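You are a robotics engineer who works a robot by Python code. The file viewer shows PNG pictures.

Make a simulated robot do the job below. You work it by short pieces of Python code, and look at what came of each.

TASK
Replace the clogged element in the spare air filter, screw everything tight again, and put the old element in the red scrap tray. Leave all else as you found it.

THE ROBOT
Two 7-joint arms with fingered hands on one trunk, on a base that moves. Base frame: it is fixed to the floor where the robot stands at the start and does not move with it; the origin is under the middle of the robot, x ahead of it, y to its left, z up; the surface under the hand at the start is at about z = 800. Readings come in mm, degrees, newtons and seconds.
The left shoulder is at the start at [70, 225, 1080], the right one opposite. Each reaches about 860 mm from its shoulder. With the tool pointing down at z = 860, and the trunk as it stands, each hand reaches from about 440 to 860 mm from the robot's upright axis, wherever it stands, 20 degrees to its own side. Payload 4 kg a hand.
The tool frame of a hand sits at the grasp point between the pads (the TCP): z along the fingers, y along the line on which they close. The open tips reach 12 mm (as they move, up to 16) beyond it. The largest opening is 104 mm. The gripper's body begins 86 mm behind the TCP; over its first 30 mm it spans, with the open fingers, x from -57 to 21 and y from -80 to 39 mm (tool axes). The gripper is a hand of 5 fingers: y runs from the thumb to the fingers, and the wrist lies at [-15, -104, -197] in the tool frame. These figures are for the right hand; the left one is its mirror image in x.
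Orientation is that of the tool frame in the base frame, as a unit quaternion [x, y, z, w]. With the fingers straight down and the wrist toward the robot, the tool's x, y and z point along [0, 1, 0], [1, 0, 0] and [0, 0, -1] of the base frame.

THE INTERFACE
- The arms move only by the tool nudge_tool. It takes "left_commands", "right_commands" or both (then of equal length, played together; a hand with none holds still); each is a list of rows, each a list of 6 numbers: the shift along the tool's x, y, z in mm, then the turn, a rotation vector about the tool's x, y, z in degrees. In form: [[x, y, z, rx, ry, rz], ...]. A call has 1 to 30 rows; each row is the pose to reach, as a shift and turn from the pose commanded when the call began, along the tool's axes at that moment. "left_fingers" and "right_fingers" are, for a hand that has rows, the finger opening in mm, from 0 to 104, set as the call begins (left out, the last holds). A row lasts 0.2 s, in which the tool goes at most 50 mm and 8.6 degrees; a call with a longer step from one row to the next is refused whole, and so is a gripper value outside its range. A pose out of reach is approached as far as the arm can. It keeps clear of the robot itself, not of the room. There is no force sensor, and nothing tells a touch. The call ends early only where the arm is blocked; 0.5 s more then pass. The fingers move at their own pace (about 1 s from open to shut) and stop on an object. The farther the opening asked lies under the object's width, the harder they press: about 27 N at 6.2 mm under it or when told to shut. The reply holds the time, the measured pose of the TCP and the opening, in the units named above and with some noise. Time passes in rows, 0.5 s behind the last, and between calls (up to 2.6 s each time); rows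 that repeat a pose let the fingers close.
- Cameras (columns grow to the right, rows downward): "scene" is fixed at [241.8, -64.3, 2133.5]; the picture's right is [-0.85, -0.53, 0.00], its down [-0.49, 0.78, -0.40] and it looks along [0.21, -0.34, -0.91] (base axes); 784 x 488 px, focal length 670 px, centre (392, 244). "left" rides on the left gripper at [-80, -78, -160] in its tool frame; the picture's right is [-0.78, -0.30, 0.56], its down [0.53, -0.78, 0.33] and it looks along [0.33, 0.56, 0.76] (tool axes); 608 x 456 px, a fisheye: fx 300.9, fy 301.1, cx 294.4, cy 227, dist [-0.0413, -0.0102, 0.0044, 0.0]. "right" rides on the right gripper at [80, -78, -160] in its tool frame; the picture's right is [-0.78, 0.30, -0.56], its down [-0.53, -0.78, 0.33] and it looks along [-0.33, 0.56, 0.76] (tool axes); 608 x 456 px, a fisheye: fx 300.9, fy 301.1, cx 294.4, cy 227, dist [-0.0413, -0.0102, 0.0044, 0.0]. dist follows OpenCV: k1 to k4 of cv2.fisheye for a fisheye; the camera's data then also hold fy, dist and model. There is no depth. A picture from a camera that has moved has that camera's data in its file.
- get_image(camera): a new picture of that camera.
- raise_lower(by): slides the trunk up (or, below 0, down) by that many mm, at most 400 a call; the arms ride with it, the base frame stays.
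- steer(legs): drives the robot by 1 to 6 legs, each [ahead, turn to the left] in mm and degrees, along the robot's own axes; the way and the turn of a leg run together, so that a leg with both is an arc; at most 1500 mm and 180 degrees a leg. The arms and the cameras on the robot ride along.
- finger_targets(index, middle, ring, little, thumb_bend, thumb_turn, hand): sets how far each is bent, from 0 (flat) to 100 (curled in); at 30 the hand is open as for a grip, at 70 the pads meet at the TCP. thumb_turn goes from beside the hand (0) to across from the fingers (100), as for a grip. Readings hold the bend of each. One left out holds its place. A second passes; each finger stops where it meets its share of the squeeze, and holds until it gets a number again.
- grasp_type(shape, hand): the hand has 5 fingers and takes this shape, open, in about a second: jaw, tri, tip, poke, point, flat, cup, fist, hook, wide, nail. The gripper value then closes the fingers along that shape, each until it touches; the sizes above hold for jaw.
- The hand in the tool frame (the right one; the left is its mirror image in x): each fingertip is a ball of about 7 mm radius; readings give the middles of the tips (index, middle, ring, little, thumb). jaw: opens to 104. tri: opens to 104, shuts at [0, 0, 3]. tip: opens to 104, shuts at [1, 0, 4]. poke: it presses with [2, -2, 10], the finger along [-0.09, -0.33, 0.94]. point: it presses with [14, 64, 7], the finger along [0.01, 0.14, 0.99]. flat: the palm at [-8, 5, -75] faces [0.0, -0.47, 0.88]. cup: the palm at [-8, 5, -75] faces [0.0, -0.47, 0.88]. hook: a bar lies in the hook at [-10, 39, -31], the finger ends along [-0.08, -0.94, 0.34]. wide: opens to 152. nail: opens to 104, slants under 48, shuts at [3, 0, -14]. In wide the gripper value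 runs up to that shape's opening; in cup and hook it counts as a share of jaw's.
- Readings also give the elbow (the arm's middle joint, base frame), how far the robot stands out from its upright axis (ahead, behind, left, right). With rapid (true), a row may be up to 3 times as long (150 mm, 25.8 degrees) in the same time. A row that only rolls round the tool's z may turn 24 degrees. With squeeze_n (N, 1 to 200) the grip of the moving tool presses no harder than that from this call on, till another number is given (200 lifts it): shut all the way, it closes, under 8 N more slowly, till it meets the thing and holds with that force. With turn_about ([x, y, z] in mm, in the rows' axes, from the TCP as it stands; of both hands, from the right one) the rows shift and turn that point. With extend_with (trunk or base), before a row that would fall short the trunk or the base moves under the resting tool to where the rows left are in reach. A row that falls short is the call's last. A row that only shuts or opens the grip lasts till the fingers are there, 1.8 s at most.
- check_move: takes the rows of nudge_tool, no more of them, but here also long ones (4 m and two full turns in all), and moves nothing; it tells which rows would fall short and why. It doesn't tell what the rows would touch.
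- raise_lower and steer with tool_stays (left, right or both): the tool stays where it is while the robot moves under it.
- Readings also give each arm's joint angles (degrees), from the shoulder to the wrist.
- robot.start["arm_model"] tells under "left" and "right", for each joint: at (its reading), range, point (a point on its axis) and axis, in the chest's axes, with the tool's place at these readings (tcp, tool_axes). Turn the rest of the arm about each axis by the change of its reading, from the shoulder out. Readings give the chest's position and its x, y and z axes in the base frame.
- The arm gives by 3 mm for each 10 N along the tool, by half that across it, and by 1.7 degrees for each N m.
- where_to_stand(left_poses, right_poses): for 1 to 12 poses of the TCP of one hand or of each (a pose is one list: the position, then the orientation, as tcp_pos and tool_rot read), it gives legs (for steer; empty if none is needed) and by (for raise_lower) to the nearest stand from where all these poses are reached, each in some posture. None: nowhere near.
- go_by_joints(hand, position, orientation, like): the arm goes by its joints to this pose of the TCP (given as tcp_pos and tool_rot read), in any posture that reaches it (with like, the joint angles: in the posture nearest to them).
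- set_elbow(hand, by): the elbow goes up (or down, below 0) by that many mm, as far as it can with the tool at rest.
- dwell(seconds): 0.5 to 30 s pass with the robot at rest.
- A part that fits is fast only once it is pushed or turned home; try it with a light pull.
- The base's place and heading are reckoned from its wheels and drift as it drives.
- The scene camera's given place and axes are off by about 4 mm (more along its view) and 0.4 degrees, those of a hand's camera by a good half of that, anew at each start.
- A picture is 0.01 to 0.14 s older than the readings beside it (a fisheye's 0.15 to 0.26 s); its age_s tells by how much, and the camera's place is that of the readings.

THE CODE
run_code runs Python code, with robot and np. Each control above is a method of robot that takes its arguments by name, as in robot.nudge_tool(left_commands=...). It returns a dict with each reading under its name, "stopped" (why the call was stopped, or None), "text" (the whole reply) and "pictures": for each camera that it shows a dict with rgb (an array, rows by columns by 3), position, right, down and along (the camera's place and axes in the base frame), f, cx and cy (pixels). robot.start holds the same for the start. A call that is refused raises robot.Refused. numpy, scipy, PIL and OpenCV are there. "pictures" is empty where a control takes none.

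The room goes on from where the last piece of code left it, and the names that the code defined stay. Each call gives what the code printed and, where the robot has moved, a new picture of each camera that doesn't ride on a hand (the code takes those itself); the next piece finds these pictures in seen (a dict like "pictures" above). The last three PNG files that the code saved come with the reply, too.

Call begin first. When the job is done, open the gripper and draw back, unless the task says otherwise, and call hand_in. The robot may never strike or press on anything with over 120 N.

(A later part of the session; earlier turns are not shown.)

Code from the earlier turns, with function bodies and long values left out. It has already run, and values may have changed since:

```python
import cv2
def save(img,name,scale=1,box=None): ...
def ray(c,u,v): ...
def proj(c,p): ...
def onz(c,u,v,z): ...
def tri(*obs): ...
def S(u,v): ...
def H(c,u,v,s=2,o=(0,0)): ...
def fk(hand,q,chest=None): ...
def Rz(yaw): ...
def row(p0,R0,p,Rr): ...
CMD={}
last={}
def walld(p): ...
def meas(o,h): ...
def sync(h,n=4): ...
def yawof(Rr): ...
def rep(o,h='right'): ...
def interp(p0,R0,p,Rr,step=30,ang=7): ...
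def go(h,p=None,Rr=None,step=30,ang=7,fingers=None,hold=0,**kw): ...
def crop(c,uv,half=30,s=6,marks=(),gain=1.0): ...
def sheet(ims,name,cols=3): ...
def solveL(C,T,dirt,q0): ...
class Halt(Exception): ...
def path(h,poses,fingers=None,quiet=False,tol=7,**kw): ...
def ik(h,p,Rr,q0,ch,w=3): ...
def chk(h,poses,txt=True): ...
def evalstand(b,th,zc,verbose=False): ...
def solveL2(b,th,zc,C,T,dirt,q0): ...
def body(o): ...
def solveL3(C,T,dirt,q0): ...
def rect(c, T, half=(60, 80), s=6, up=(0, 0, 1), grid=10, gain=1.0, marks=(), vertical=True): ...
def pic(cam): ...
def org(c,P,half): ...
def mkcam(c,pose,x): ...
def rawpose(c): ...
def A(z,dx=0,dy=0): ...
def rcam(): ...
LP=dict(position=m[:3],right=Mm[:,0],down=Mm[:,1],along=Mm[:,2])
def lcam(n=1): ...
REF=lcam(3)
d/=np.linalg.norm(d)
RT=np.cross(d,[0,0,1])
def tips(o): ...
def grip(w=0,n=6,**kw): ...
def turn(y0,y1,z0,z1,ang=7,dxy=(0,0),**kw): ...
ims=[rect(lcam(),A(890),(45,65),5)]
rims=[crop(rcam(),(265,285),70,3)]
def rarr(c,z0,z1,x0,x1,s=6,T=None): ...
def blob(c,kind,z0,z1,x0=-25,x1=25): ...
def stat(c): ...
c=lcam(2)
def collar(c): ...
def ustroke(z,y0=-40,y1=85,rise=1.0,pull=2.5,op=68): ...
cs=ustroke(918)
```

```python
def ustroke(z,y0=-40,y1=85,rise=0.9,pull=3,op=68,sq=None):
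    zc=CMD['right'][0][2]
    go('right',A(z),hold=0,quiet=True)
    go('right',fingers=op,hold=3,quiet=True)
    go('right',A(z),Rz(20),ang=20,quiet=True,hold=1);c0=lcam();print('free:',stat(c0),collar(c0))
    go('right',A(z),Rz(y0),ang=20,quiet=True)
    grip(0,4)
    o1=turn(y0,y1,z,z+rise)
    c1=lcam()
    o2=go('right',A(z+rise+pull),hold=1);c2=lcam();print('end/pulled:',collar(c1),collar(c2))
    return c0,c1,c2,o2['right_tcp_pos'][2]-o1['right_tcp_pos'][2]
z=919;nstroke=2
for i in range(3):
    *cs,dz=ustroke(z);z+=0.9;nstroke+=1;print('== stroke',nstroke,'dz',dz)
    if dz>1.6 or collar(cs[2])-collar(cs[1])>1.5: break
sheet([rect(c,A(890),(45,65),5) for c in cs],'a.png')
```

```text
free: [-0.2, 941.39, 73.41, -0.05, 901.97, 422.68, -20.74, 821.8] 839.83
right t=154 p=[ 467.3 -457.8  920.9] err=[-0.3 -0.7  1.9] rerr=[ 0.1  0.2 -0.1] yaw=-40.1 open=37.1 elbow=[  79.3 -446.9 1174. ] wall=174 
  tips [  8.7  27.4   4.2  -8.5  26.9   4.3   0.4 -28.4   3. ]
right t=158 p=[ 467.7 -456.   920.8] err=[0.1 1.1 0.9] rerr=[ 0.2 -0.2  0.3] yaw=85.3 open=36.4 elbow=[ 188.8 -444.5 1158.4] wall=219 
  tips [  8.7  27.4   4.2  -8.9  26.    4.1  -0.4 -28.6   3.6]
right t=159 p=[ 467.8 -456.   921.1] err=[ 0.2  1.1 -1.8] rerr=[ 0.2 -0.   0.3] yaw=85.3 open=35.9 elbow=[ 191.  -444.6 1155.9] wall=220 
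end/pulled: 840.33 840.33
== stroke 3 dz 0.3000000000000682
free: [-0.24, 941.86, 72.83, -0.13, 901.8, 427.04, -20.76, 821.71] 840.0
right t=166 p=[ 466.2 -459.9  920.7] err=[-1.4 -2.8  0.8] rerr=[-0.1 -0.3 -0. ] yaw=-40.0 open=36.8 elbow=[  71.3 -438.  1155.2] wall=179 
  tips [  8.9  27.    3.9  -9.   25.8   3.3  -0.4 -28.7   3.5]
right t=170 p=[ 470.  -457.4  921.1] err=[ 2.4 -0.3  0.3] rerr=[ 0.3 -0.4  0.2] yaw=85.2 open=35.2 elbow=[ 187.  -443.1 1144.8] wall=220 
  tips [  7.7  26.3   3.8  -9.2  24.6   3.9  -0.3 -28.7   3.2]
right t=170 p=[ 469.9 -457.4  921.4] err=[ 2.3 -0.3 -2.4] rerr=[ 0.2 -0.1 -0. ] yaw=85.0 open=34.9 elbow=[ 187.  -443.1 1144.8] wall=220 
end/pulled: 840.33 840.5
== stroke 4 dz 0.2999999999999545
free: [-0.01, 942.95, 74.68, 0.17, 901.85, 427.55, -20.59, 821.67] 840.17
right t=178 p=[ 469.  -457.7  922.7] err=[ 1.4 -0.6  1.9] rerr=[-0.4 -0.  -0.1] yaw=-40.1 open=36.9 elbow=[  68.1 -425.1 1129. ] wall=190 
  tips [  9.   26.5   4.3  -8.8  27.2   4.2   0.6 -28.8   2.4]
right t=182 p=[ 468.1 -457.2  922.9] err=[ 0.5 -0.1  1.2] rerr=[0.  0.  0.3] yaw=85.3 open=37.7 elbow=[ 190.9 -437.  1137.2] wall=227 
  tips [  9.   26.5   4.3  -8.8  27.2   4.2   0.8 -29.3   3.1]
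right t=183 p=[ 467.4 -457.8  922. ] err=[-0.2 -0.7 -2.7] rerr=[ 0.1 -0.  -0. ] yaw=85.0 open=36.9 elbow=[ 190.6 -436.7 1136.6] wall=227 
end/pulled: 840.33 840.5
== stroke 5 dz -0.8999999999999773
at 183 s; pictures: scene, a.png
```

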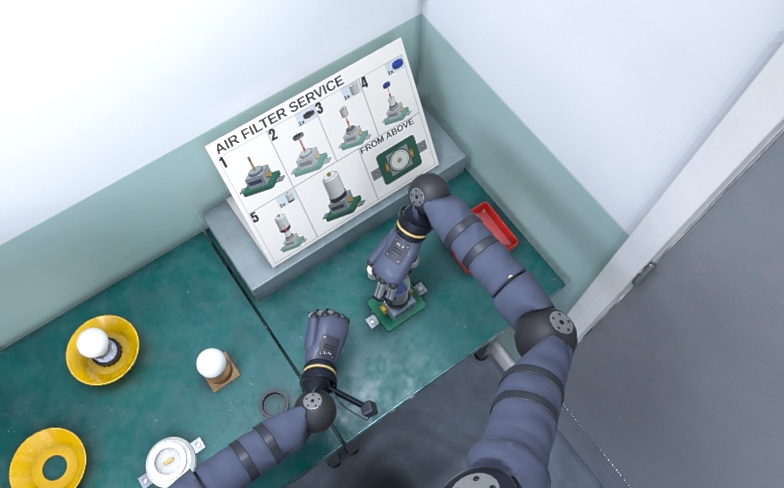

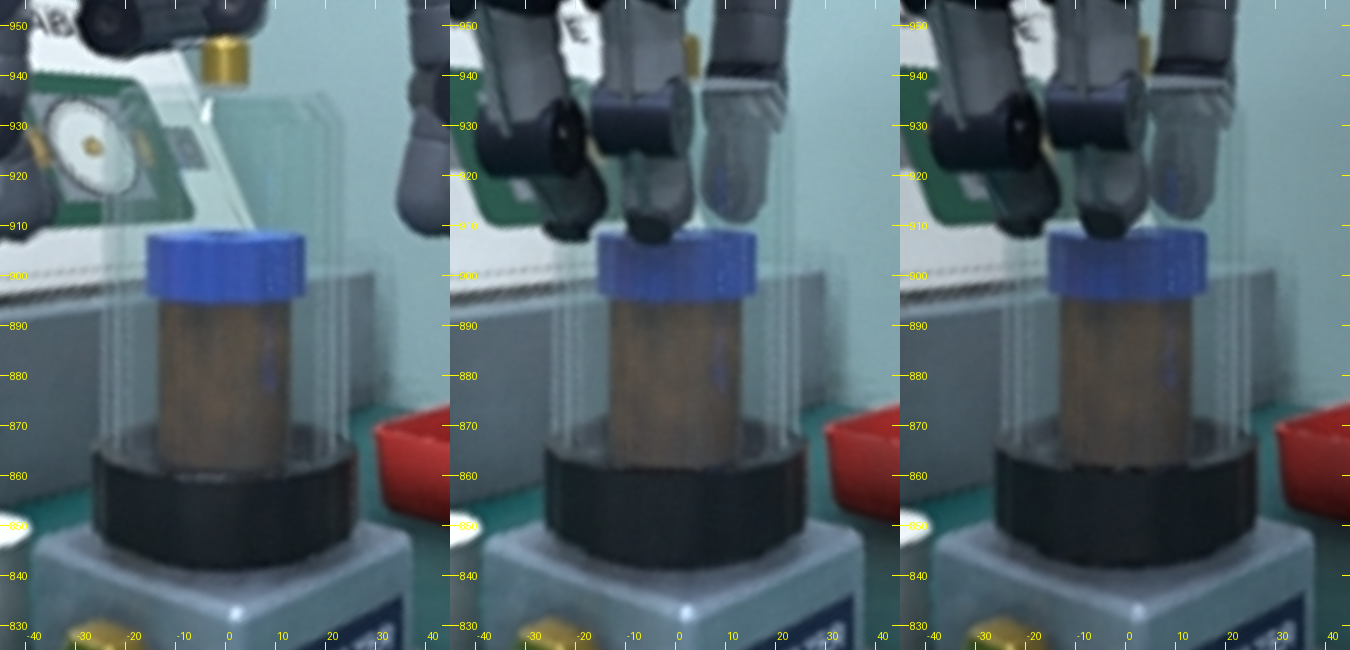

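```python
print(last['right_joint angles'])
def ctop(c):
    # z of the collar's upper front edge (light -> dark going down)
    a,X,Z=rarr(c,850,890,-9,9);g=a[...,0].mean(1);z=Z[:,0]
    hi=np.median(g[:40]);lo=np.min(g);j=np.argmax(g<lo+0.35*(hi-lo));return round(float(z[j]),2)
print([ctop(c) for c in [REF]+cs])
for i in range(3):
    *cs,dz=ustroke(z);z+=0.8;nstroke+=1;print('== stroke',nstroke,'dz',dz,[ctop(c) for c in cs],last['right_joint angles'])
    if dz>1.8 or ctop(cs[2])-ctop(cs[1])>1.5: break
sheet([rect(c,A(890),(45,65),5) for c in cs],'a.png')
```

```text
[45.0, 50.2, -41.8, 68.4, 97.1, -98.8, -103.0]
[856.0, 858.83, 861.33, 861.67]
free: [-0.01, 943.61, 71.65, 0.11, 901.93, 424.94, -20.6, 821.77] 840.33
right t=190 p=[ 468.4 -457.   921. ] err=[ 0.8  0.1 -0.7] rerr=[-0.1 -0.  -0.1] yaw=-40.1 open=35.6 elbow=[  67.9 -404.3 1098.3] wall=209 
  tips [  8.6  26.7   3.6  -8.5  28.6   3.7  -0.4 -28.5   2.8]
right t=194 p=[ 467.7 -457.3  921.7] err=[ 0.1 -0.2 -0.9] rerr=[ 0.3 -0.   0.2] yaw=85.2 open=34.9 elbow=[ 193.3 -430.4 1122.1] wall=234 
  tips [  9.8  26.    4.   -8.4  26.9   3.8  -0.4 -28.5   2.8]
right t=194 p=[ 467.6 -457.5  922.1] err=[ 0.  -0.4 -3.5] rerr=[0.3 0.1 0.2] yaw=85.2 open=34.9 elbow=[ 190.8 -430.3 1124. ] wall=233 
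end/pulled: 840.83 840.67
== stroke 6 dz 0.39999999999997726 [859.67, 862.0, 862.17] [43.2, 48.5, -37.2, 68.2, 94.3, -101.3, -103.0]
free: [-0.16, 944.31, 72.66, -0.05, 902.02, 425.46, -20.68, 821.9] 840.5
right t=202 p=[ 468.  -458.5  922.7] err=[ 0.4 -1.4  0.2] rerr=[-0.2 -0.2  0.1] yaw=-39.9 open=37.1 elbow=[  69.2 -389.1 1073.6] wall=224 
  tips [  8.8  27.5   4.2  -8.4  27.1   4.4   0.  -28.5   3.2]
right t=206 p=[ 468.2 -457.   924.7] err=[0.6 0.1 1.3] rerr=[ 0.1  0.1 -0.2] yaw=84.8 open=36.4 elbow=[ 191.9 -427.2 1118.2] wall=236 
  tips [  8.8  27.5   4.2  -9.6  26.    4.4   1.  -27.9   3.4]
right t=206 p=[ 467.8 -457.   925.1] err=[ 0.2  0.1 -1.3] rerr=[ 0.1  0.3 -0. ] yaw=85.0 open=36.4 elbow=[ 196.1 -426.4 1119.1] wall=239 
end/pulled: 840.83 841.0
== stroke 7 dz 0.39999999999997726 [860.67, 862.83, 863.33] [41.9, 47.4, -34.1, 68.7, 92.0, -102.6, -102.2]
free: [-0.12, 944.84, 71.85, 0.0, 901.8, 432.24, -20.66, 821.63] 840.5
right t=214 p=[ 466.9 -456.8  923. ] err=[-0.7  0.3 -0.3] rerr=[-0.2  0.1 -0.1] yaw=-40.1 open=38.0 elbow=[  71.8 -383.2 1063.8] wall=230 
  tips [  8.4  28.5   3.8 -10.1  27.2   4.1  -0.3 -26.9   3.1]
right t=218 p=[ 467.2 -457.7  924.9] err=[-0.4 -0.6  0.7] rerr=[-0.  -0.1  0.2] yaw=85.2 open=36.8 elbow=[ 192.3 -426.8 1117.2] wall=237 
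  tips [  8.4  28.5   3.8  -9.9  26.3   4.2   0.5 -28.2   3.2]
right t=218 p=[ 467.5 -457.8  925.1] err=[-0.1 -0.7 -2.1] rerr=[ 0.1  0.1 -0. ] yaw=85.0 open=36.8 elbow=[ 195.2 -425.8 1114.1] wall=239 
end/pulled: 841.17 841.0
== stroke 8 dz 0.20000000000004547 [861.0, 864.0, 863.67] [41.6, 47.0, -32.8, 68.7, 91.2, -103.4, -102.3]
at 218 s; pictures: scene, a.png
```

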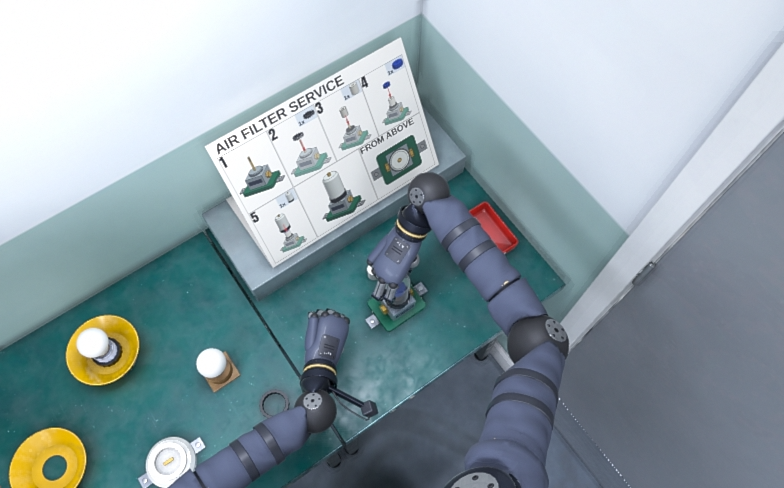

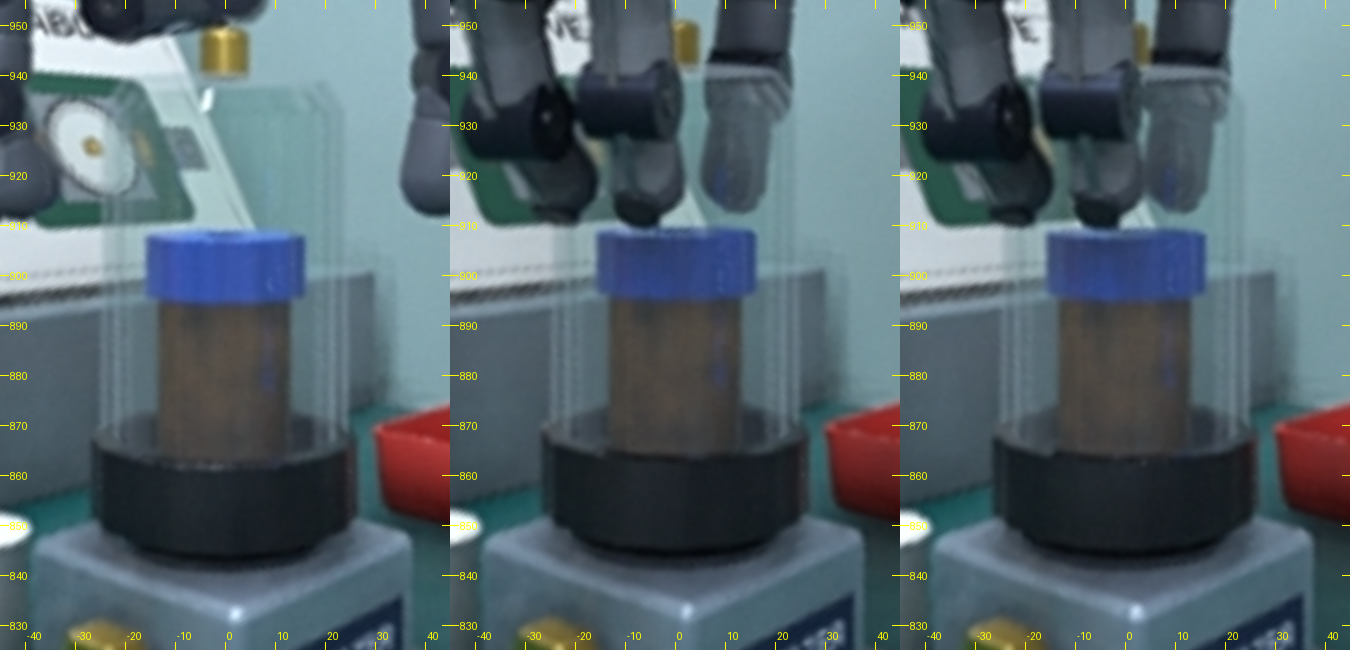

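```python
for i in range(3):
    *cs,dz=ustroke(z,rise=0.7);z+=0.7;nstroke+=1;print('== stroke',nstroke,'dz',dz,[ctop(c) for c in cs],last['right_joint angles'])
    if dz>1.8 or ctop(cs[2])-ctop(cs[1])>1.5: break
sheet([rect(c,A(890),(45,65),5) for c in cs],'a.png')
```

```text
free: [-0.4, 945.82, 73.88, -0.19, 902.06, 440.03, -20.92, 821.9] 840.83
right t=225 p=[ 466.7 -457.5  924.5] err=[-0.9 -0.4  0.4] rerr=[-0.   0.1  0.2] yaw=-39.8 open=36.5 elbow=[  71.9 -376.4 1063.2] wall=236 
  tips [  9.9  27.4   3.6  -7.4  27.9   3.9   0.3 -27.9   3.3]
right t=229 p=[ 467.8 -456.9  926.3] err=[0.2 0.2 1.5] rerr=[ 0.1 -0.1  0.1] yaw=85.1 open=35.0 elbow=[ 194.4 -426.8 1114.1] wall=238 
  tips [  9.4  27.    4.   -9.6  25.6   4.2   0.3 -27.9   3.3]
right t=230 p=[ 467.5 -457.2  926.9] err=[-0.1 -0.1 -0.9] rerr=[ 0.1 -0.1 -0. ] yaw=85.0 open=35.0 elbow=[ 197.7 -423.6 1114.5] wall=242 
end/pulled: 841.0 840.83
== stroke 9 dz 0.6000000000000227 [862.17, 864.0, 864.0] [41.3, 47.0, -32.3, 68.9, 91.1, -103.4, -102.2]
free: [0.08, 946.29, 72.97, -0.02, 902.1, 431.76, -20.69, 822.04] 841.0
right t=237 p=[ 467.3 -458.2  925.6] err=[-0.3 -1.1  0.8] rerr=[-0.2 -0.2  0.1] yaw=-39.9 open=35.9 elbow=[  72.6 -377.  1062.2] wall=236 
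  tips [  8.6  25.8   3.3  -9.3  26.5   2.7   0.1 -29.3   2.9]
right t=241 p=[ 468.3 -458.   924.5] err=[ 0.7 -0.9 -1. ] rerr=[0.  0.2 0.1] yaw=85.1 open=35.4 elbow=[ 196.3 -422.9 1115.7] wall=242 
  tips [  8.6  25.8   3.3  -9.3  26.5   2.7  -0.7 -29.1   2.8]
right t=241 p=[ 469.4 -458.9  926.2] err=[ 1.8 -1.8 -2.3] rerr=[ 0.1  0.3 -0. ] yaw=85.0 open=35.4 elbow=[ 196.3 -422.9 1115.7] wall=242 
end/pulled: 840.67 840.83
== stroke 10 dz 1.7000000000000455 [862.67, 864.83, 865.17] [41.7, 46.6, -32.4, 68.1, 90.7, -103.8, -102.4]
free: [0.01, 946.06, 70.1, 0.1, 902.01, 442.54, -20.55, 821.74] 840.67
right t=249 p=[ 468.2 -457.9  925.4] err=[ 0.6 -0.8 -0.1] rerr=[-0.1 -0.2 -0. ] yaw=-40.0 open=36.1 elbow=[  75.4 -375.2 1054.6] wall=239 
  tips [ 10.6  25.5   4.   -9.4  25.    3.8   0.  -30.1   3.8]
right t=253 p=[ 469.  -456.1  925.6] err=[ 1.4  1.  -0.6] rerr=[ 0.3 -0.1  0.1] yaw=85.1 open=36.1 elbow=[ 190.7 -423.4 1117.3] wall=239 
  tips [  9.1  25.    3.4  -9.4  25.    3.8   0.  -30.1   3.8]
right t=253 p=[ 467.  -455.2  929.2] err=[-0.6  1.9  0. ] rerr=[ 0.2 -0.1  0.1] yaw=85.1 open=35.6 elbow=[ 190.7 -423.4 1117.3] wall=239 
end/pulled: 840.67 840.83
== stroke 11 dz 3.6000000000000227 [862.67, 865.17, 866.83] [41.0, 46.8, -31.4, 69.5, 90.9, -103.9, -101.7]
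at 253 s; pictures: scene, a.png
```

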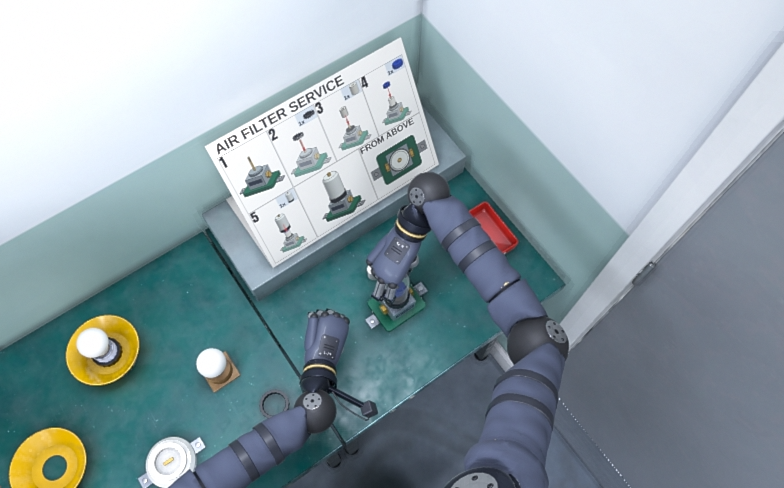

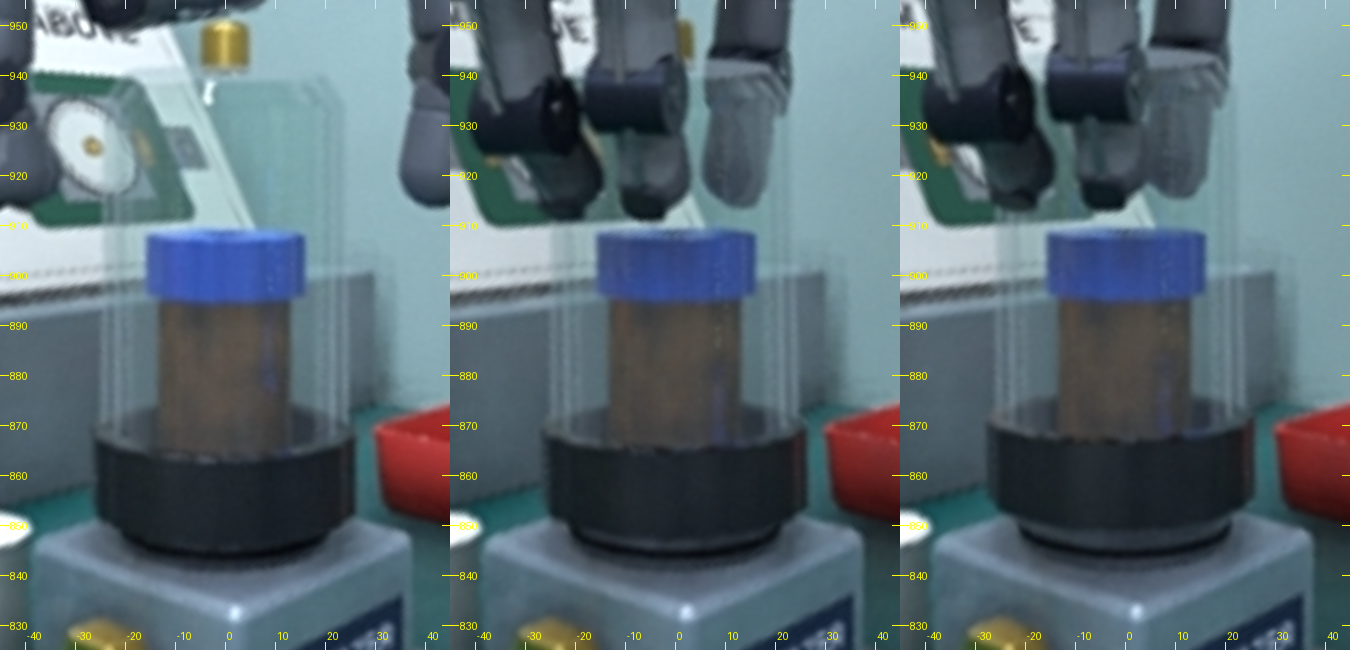

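```python
ims=[]
for zz in (936,946):
    o=go('right',A(zz),step=2.5,hold=1);ims.append(rect(lcam(),A(890),(45,65),5))
sheet(ims,'a.png');save(rcam()['rgb'],'r.png',4,(160,160,400,400))
```

```text
right t=254 p=[ 468.4 -456.4  935.9] err=[ 0.8  0.7 -0.1] rerr=[ 0.2 -0.  -0.2] yaw=84.8 open=35.6 elbow=[ 194.3 -426.7 1117.1] wall=238 
right t=255 p=[ 466.6 -457.9  946.4] err=[-1.  -0.8  0.4] rerr=[ 0.2 -0.1 -0.2] yaw=84.8 open=35.6 elbow=[ 193.4 -429.6 1122. ] wall=235
at 255 s; pictures: scene, a.png, r.png
```

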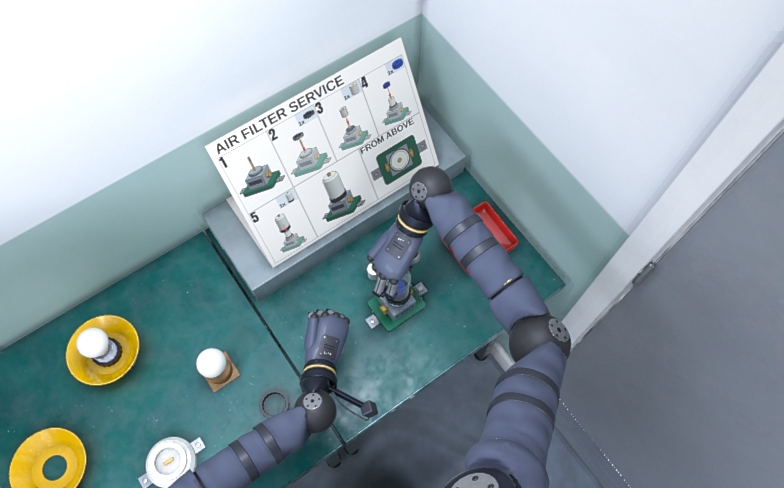

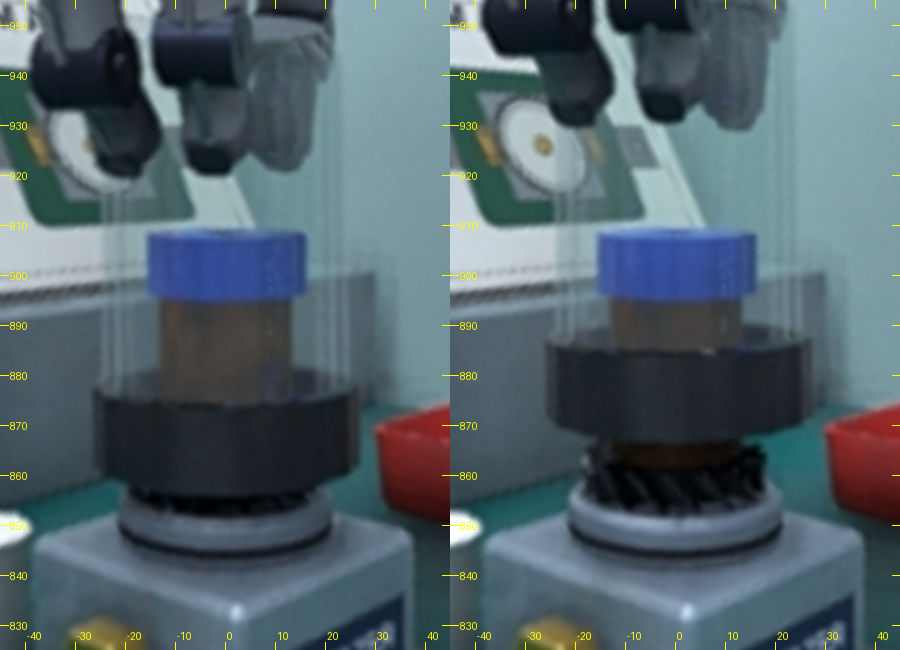

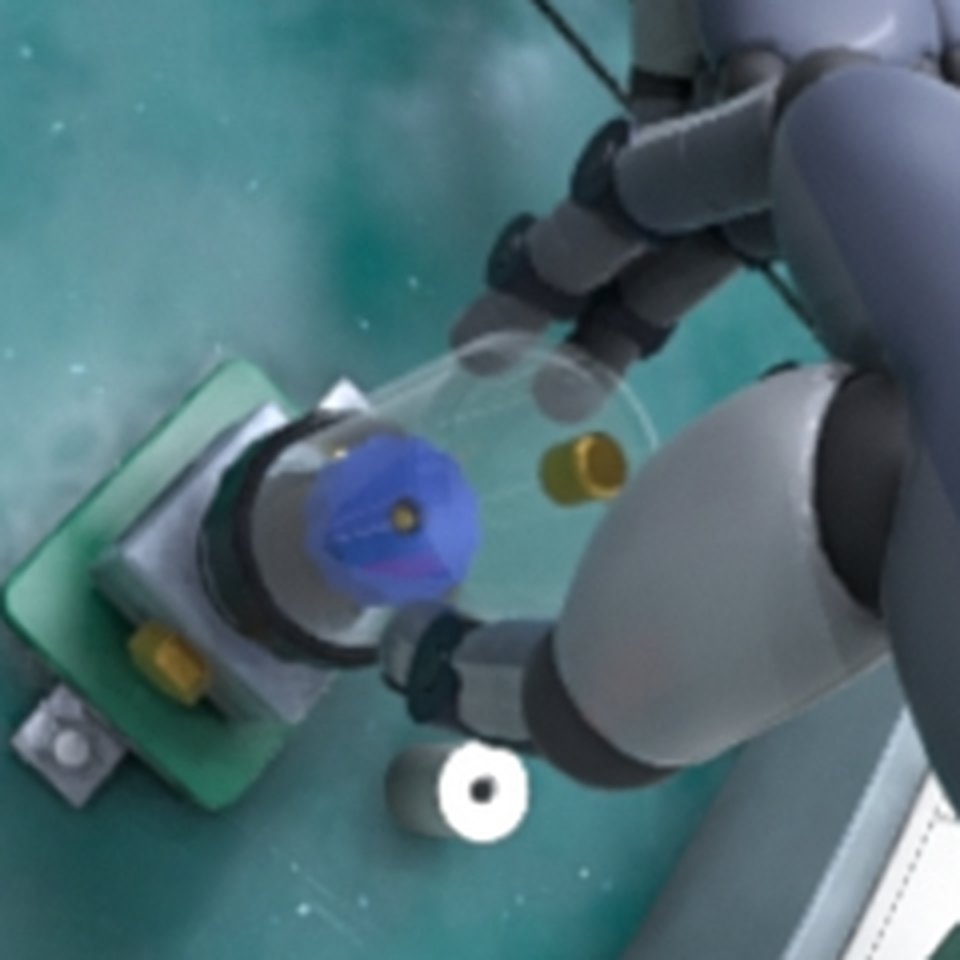

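```python
o=go('right',A(1005),step=8,hold=1)
c=lcam(3);REF2=c
NEW=np.array([545,-491.1,812])
sheet([rect(c,A(890),(45,65),7),rect(c,NEW,(30,35),10)],'a.png')
BW=np.array([345,-500.])
o=go('right',[*BW,1005],Rz(20),step=20,ang=6)
o=go('right',[*BW,905],step=15,hold=1)
c=rcam();save(c['rgb'],'r.png',2)
```

```text
right t=257 p=[ 467.  -457.2 1004.4] err=[-0.6 -0.1 -0.6] rerr=[ 0.2 -0.  -0.2] yaw=84.8 open=35.8 elbow=[ 188.  -446.5 1157.2] wall=217 
right t=260 p=[ 345.  -500.6 1004.9] err=[ 0.  -0.6 -0.1] rerr=[ 0.2 -0.1 -0. ] yaw=20.0 open=35.6 elbow=[   5.4 -430.6 1349.4] wall=161 
right t=262 p=[ 345.5 -500.1  903.1] err=[ 0.5 -0.1 -1.9] rerr=[ 0.2 -0.1  0.1] yaw=20.1 open=35.6 elbow=[  17.5 -441.9 1274.1] wall=155
at 262 s; pictures: scene, a.png, r.png
```

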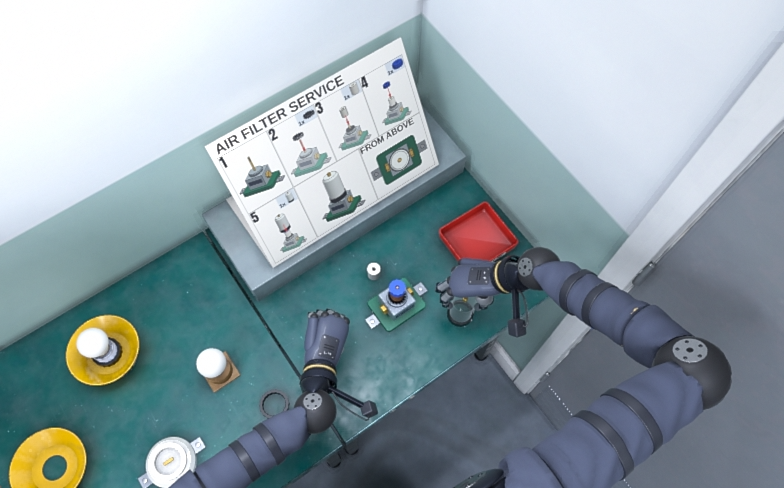

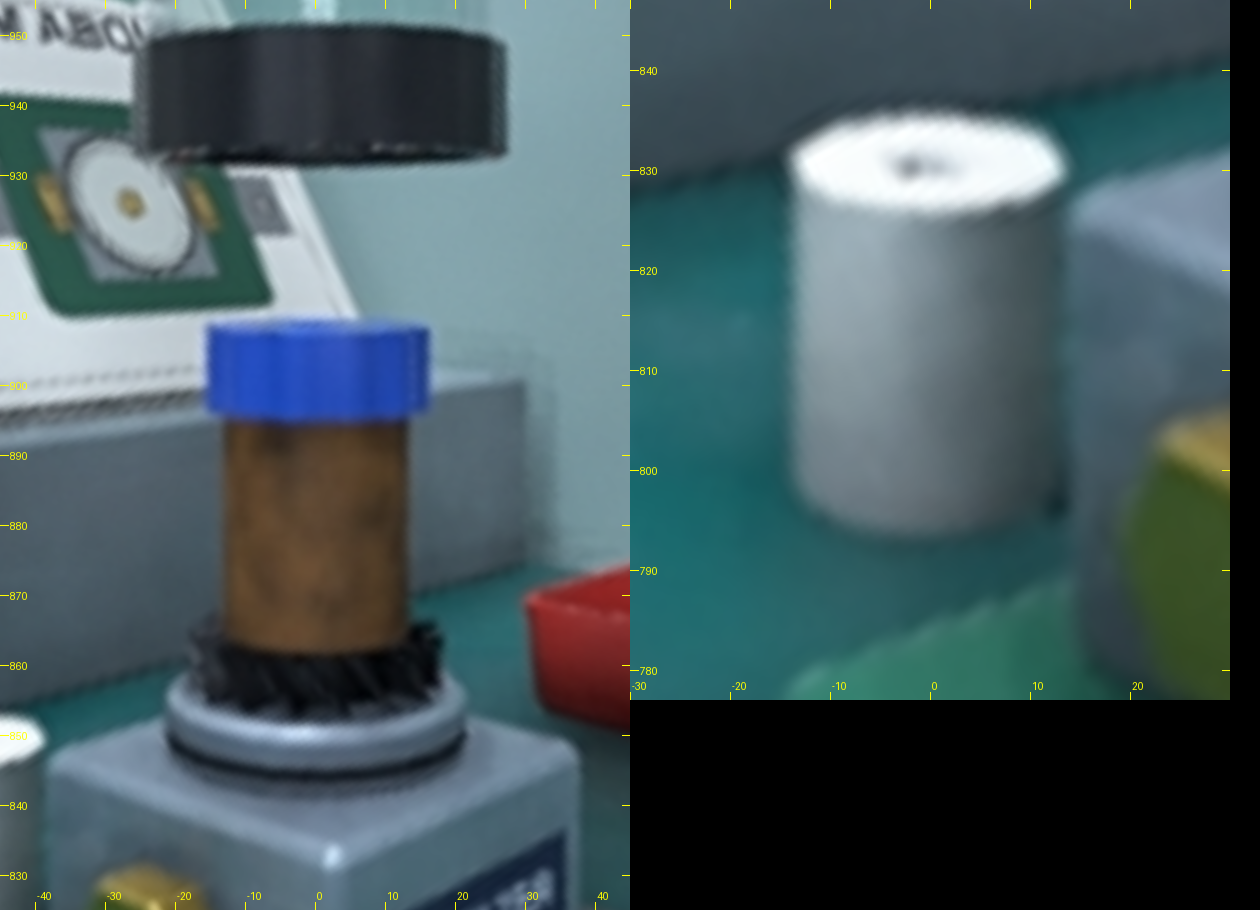

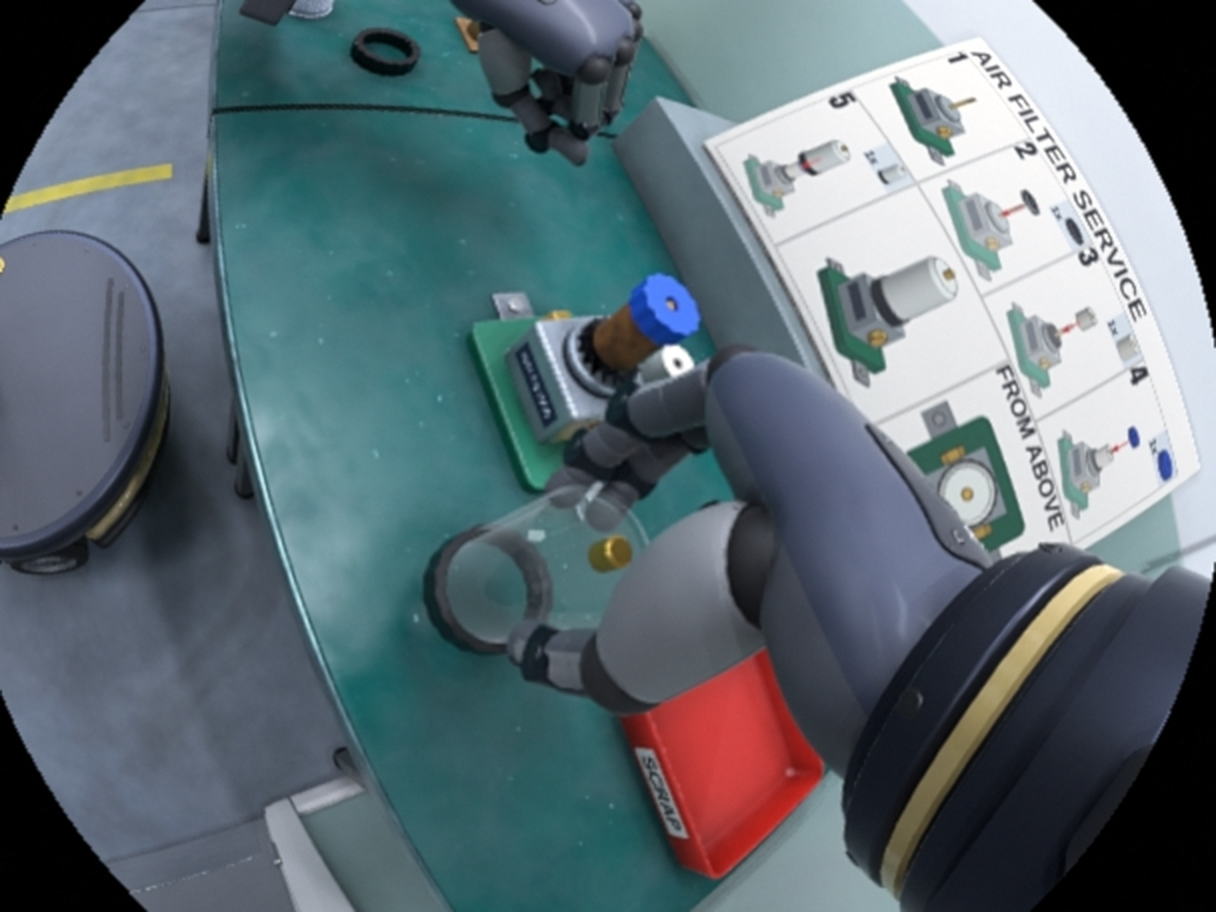

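```python
def plate_z(c,ref):
    # vertical travel of the hand between two right-camera pictures, from table-fixed features
    pass
prev=None;seq=[]
for zz in (880,876,874,872,870):
    o=go('right',[*BW,zz],step=5,hold=1);c=rcam();seq.append(c)
    a=c['rgb'].astype(float);w=np.clip((a[...,2]-(a[...,0]+a[...,1])/2-60)/30,0,1);w[:, :300]=0;w[:,430:]=0;w[200:]=0
    Y,X=np.mgrid[:456,:608];uv=np.array([(w*X).sum(),(w*Y).sum()])/w.sum()
    print('   nut px',np.round(uv,2).tolist(),'vs predicted',np.round(uv-proj(c,A(903)),2).tolist(),tips(o).ravel())
    if o['right_tcp_pos'][2]-zz>2.5: break
```

```text
right t=263 p=[ 344.  -498.8  880.1] err=[-1.   1.2  0.1] rerr=[ 0.1 -0.1 -0. ] yaw=20.0 open=35.2 elbow=[  18.7 -446.3 1256.1] wall=151 
   nut px [346.88, 143.74] vs predicted [-2.49, 3.84] [  9.1  25.    3.4  -9.4  25.    3.8   0.  -30.1   3.8]
right t=264 p=[ 345.  -498.7  876.2] err=[0.  1.3 0.2] rerr=[ 0.2 -0.1  0.1] yaw=20.1 open=35.2 elbow=[  23.9 -445.2 1252.6] wall=154 
   nut px [350.83, 139.86] vs predicted [-1.67, 2.31] [  9.1  25.    3.4  -9.4  25.    3.8   0.  -30.1   3.8]
right t=264 p=[ 345.4 -497.1  873.8] err=[ 0.4  2.9 -0.2] rerr=[ 0.2 -0.1  0.1] yaw=20.1 open=35.2 elbow=[  21.2 -443.3 1249.5] wall=155 
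   nut px [352.24, 139.25] vs predicted [-1.85, 2.89] [  9.1  25.    3.4  -9.4  25.    3.8   0.  -30.1   3.8]
right t=265 p=[ 344.6 -501.   871.2] err=[-0.4 -1.  -0.8] rerr=[ 0.2 -0.1  0.1] yaw=20.1 open=35.2 elbow=[  21.8 -442.5 1248. ] wall=156 
   nut px [354.69, 137.2] vs predicted [-0.99, 2.03] [  9.1  25.    3.4  -9.4  25.    3.8   0.  -30.1   3.8]
right t=265 p=[ 345.5 -500.7  870.8] err=[ 0.5 -0.7  0.8] rerr=[ 0.2 -0.1  0.1] yaw=20.1 open=35.6 elbow=[  24.1 -443.4 1246.3] wall=156 
   nut px [355.2, 135.84] vs predicted [-2.09, 1.87] [  9.1  25.    3.4  -9.4  25.    3.8   0.  -30.1   3.8]
at 265 s; pictures: scene
```

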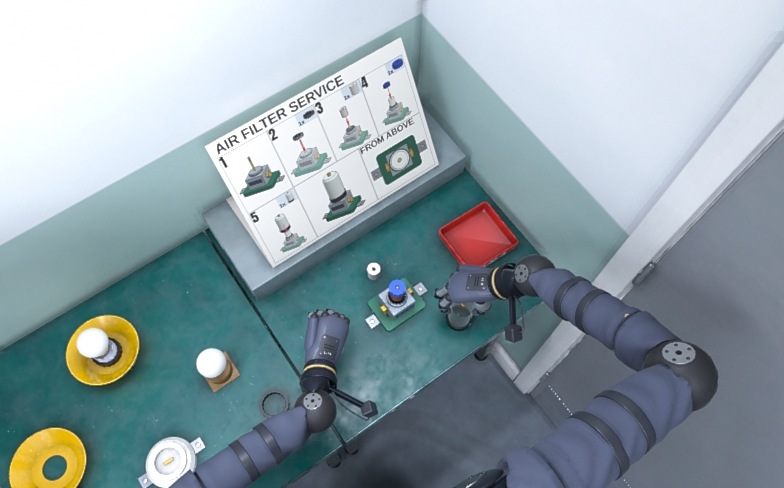

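```python
def nutpx(c):
    a=c['rgb'].astype(float);w=np.clip((a[...,2]-(a[...,0]+a[...,1])/2-60)/30,0,1);w[:, :300]=0;w[:,430:]=0;w[200:]=0
    Y,X=np.mgrid[:456,:608];return np.array([(w*X).sum(),(w*Y).sum()])/w.sum()
for zz in (868,866):
    o=go('right',[*BW,zz],step=5,hold=1);c=rcam();seq.append(c);uv=nutpx(c)
    print('   nut px',np.round(uv,2).tolist(),'vs predicted',np.round(uv-proj(c,A(903)),2).tolist(),tips(o).ravel())
    if o['right_tcp_pos'][2]-zz>2.5: break
sheet([crop(c,(255,290),55,4) for c in (seq[0],seq[-3],seq[-1])],'a.png')
```

```text
right t=266 p=[ 344.8 -499.5  869.6] err=[-0.2  0.5  1.6] rerr=[ 0.2 -0.1  0.1] yaw=20.1 open=35.8 elbow=[  19.1 -442.7 1244.6] wall=155 
   nut px [356.83, 135.44] vs predicted [-2.07, 2.68] [  8.7  24.6   3.5  -9.2  24.9   3.8   0.  -30.1   3.8]
right t=267 p=[ 344.9 -499.5  869.5] err=[-0.1  0.5  3.5] rerr=[ 0.1 -0.1  0.1] yaw=20.1 open=34.6 elbow=[  19.1 -442.7 1244.6] wall=155 
   nut px [356.91, 135.15] vs predicted [-3.62, 3.61] [  8.7  24.6   3.5  -8.1  24.3   3.9   0.  -30.1   3.8]
at 267 s; pictures: scene, a.png
```

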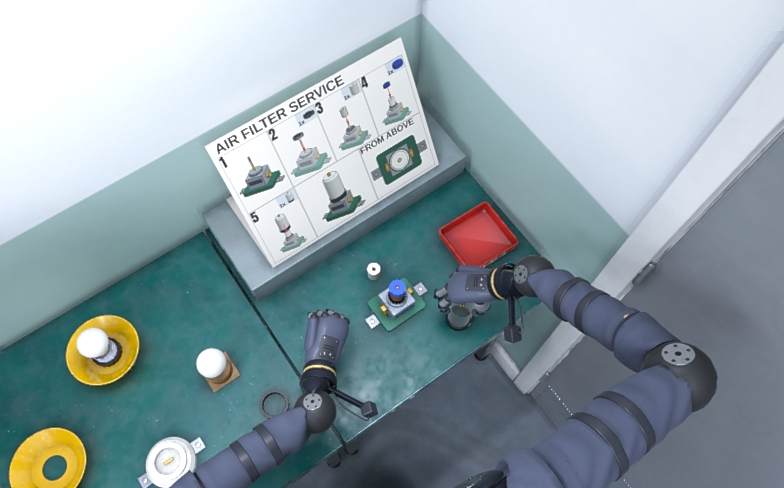

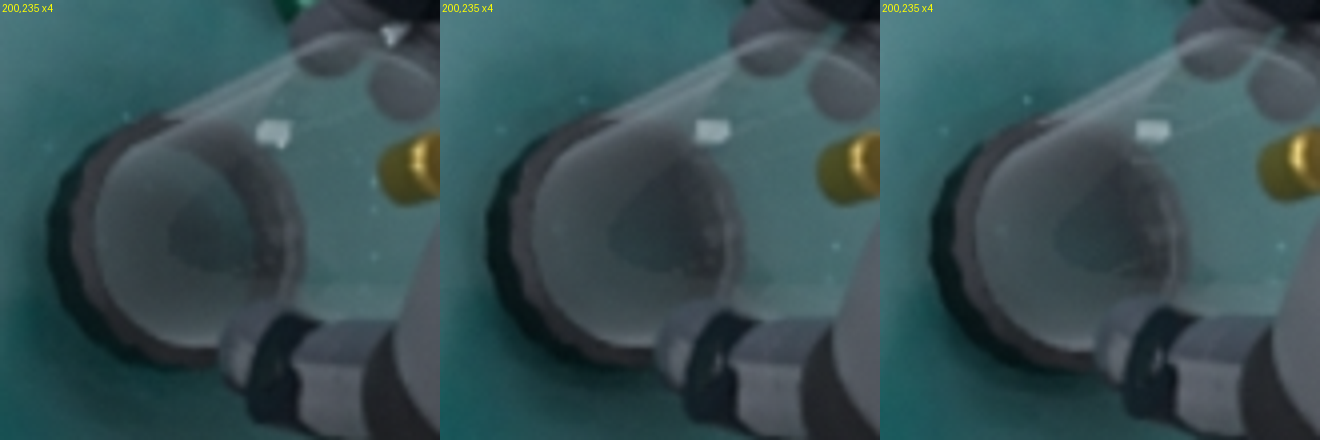

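```python
go('right',[*BW,868.5],quiet=True)
o=grip(75,5)
cb=rcam()
o=go('right',[*BW,960],step=15)
cb2=rcam()
o=go('right',A(960),Rz(20),fingers=55)
o=go('right',A(905.5),step=10,hold=1)
c=lcam(2)
sheet([crop(cb,(265,285),70,4),crop(cb2,(225,305),70,4)],'b.png')
sheet([rect(c,A(895),(45,45),7),crop(rcam(),(275,280),60,5)],'a.png')
```

```text
right t=269 p=[ 344.  -499.5  869.2] err=[-1.   0.5  0.7] rerr=[0.  0.  0.1] yaw=20.1 open=77.2 elbow=[  22.8 -444.1 1245.4] wall=155 
  tips [  8.3  44.5   3.6  -9.6  45.3   4.4  -0.2 -46.4   3.1]
right t=271 p=[ 344.4 -500.9  961.2] err=[-0.6 -0.9  1.2] rerr=[ 0.  0. -0.] yaw=20.0 open=77.2 elbow=[   8.7 -439.6 1320.4] wall=154 
right t=273 p=[ 467.8 -458.3  960.6] err=[ 0.2 -1.2  0.6] rerr=[ 0.  0. -0.] yaw=20.0 open=54.0 elbow=[  67.3 -439.5 1173.1] wall=176 
right t=274 p=[ 465.9 -456.5  903.8] err=[-1.7  0.6 -1.7] rerr=[0.1 0.1 0.1] yaw=20.1 open=54.7 elbow=[  74.1 -437.  1149.7] wall=181
at 275 s; pictures: scene, b.png, a.png
```

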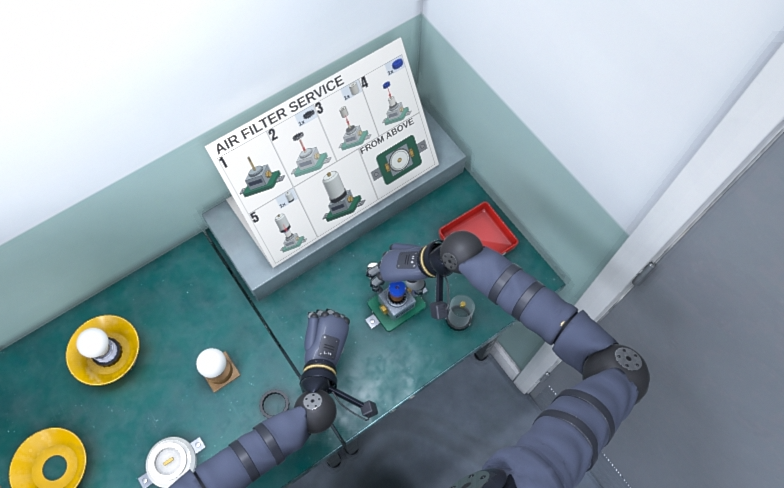

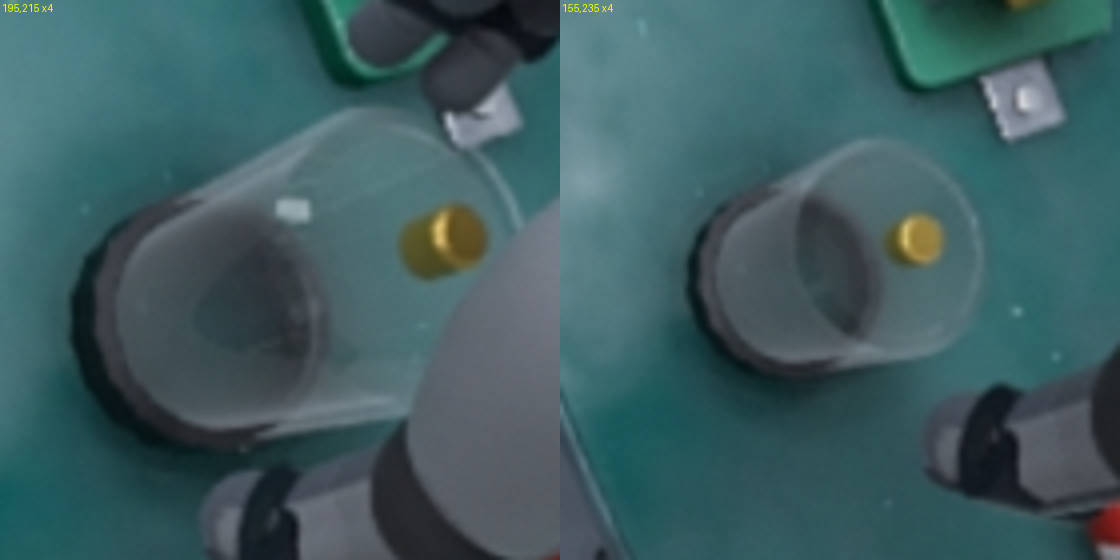

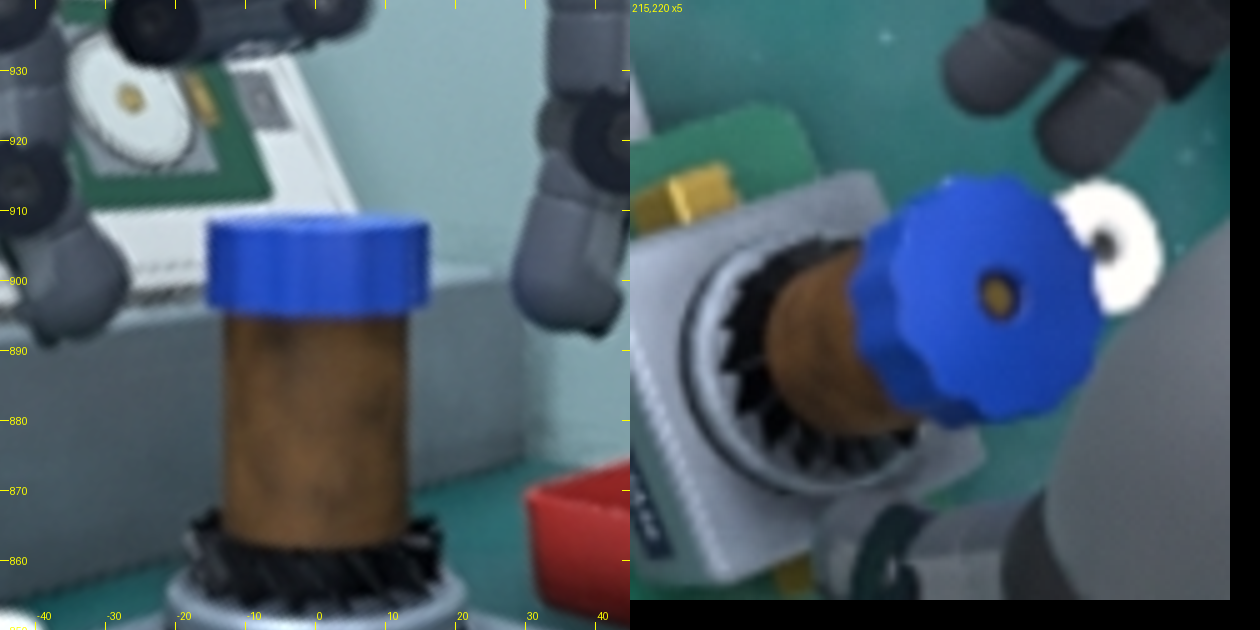

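```python
def nstat(c):
    b=blob(c,'blue',885,935);h=blob(c,'brass',800,836,-45,-5);return np.round([b[0]-h[0]-20.51,b[1]-h[1]+821.84,b[2]],2).tolist()
print(nstat(REF2),nstat(c))
go('right',A(907.5),Rz(-40),ang=15)
o=grip(0,5);ims=[crop(rcam(),(275,280),45,4)]
o=turn(-40,-25,907.5,907.5,ang=3);ims.append(crop(rcam(),(275,280),45,4))
o=turn(-25,20,907.5,907.6,ang=5);ims.append(crop(rcam(),(275,280),45,4));c1=lcam()
o=turn(20,85,907.6,907.8);ims.append(crop(rcam(),(275,280),45,4))
o=grip(50,3)
go('right',A(907.8),Rz(20),ang=20,hold=1);c=lcam(2);print(nstat(c))
sheet(ims,'b.png',4);sheet([rect(x,A(895),(45,45),6) for x in (c1,c)],'a.png')
```

```text
[0.15, 901.91, 450.82] [0.27, 901.99, 456.29]
right t=276 p=[ 468.2 -456.4  907.1] err=[ 0.6  0.7 -0.4] rerr=[ 0.  -0.4  0.1] yaw=-39.9 open=54.7 elbow=[  66.9 -414.9 1114. ] wall=199 
right t=278 p=[ 468.3 -457.3  906.5] err=[ 0.7 -0.2 -1. ] rerr=[ 0.1 -0.2  0.2] yaw=-39.8 open=20.5 elbow=[  66.2 -415.6 1116.2] wall=198 
  tips [  9.1  16.7   3.7  -8.3  18.4   4.1   0.4 -21.    2.8]
right t=280 p=[ 467.9 -458.5  906.8] err=[ 0.3 -1.4 -0.7] rerr=[-0.3 -0.2 -0.6] yaw=-25.6 open=19.9 elbow=[  58.3 -426.3 1138.1] wall=185 
  tips [  7.3  17.8   3.9  -8.8  16.1   4.4   5.3 -21.2   2.9]
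right t=282 p=[ 466.6 -455.   906.9] err=[-1.   2.1 -0.7] rerr=[0.  0.  0.1] yaw=20.1 open=20.5 elbow=[  72.9 -437.3 1155.7] wall=181 
  tips [ 10.1  16.2   4.9 -10.2  19.    4.3  -4.9 -20.    1.6]
right t=285 p=[ 466.  -456.4  907.6] err=[-1.6  0.7 -0.2] rerr=[ 0.5 -0.1 -0. ] yaw=85.0 open=20.7 elbow=[ 189.5 -431.4 1129.4] wall=231 
  tips [  9.2  16.6   4.2 -10.3  17.9   4.1  -0.4 -21.    3.5]
right t=287 p=[ 467.6 -456.6  907.7] err=[ 0.   0.5 -0.1] rerr=[ 0.2 -0.  -0.4] yaw=84.6 open=49.6 elbow=[ 189.5 -431.4 1129.4] wall=231 
  tips [  8.6  32.5   4.1  -8.2  32.2   4.5   0.4 -33.1   3.1]
right t=288 p=[ 468.2 -457.8  907. ] err=[ 0.6 -0.7 -0.8] rerr=[ 0.  -0.2  0.2] yaw=20.2 open=49.6 elbow=[  75.8 -438.3 1153.1] wall=181 
[0.14, 902.33, 454.25]
at 288 s; pictures: scene, b.png, a.png
```

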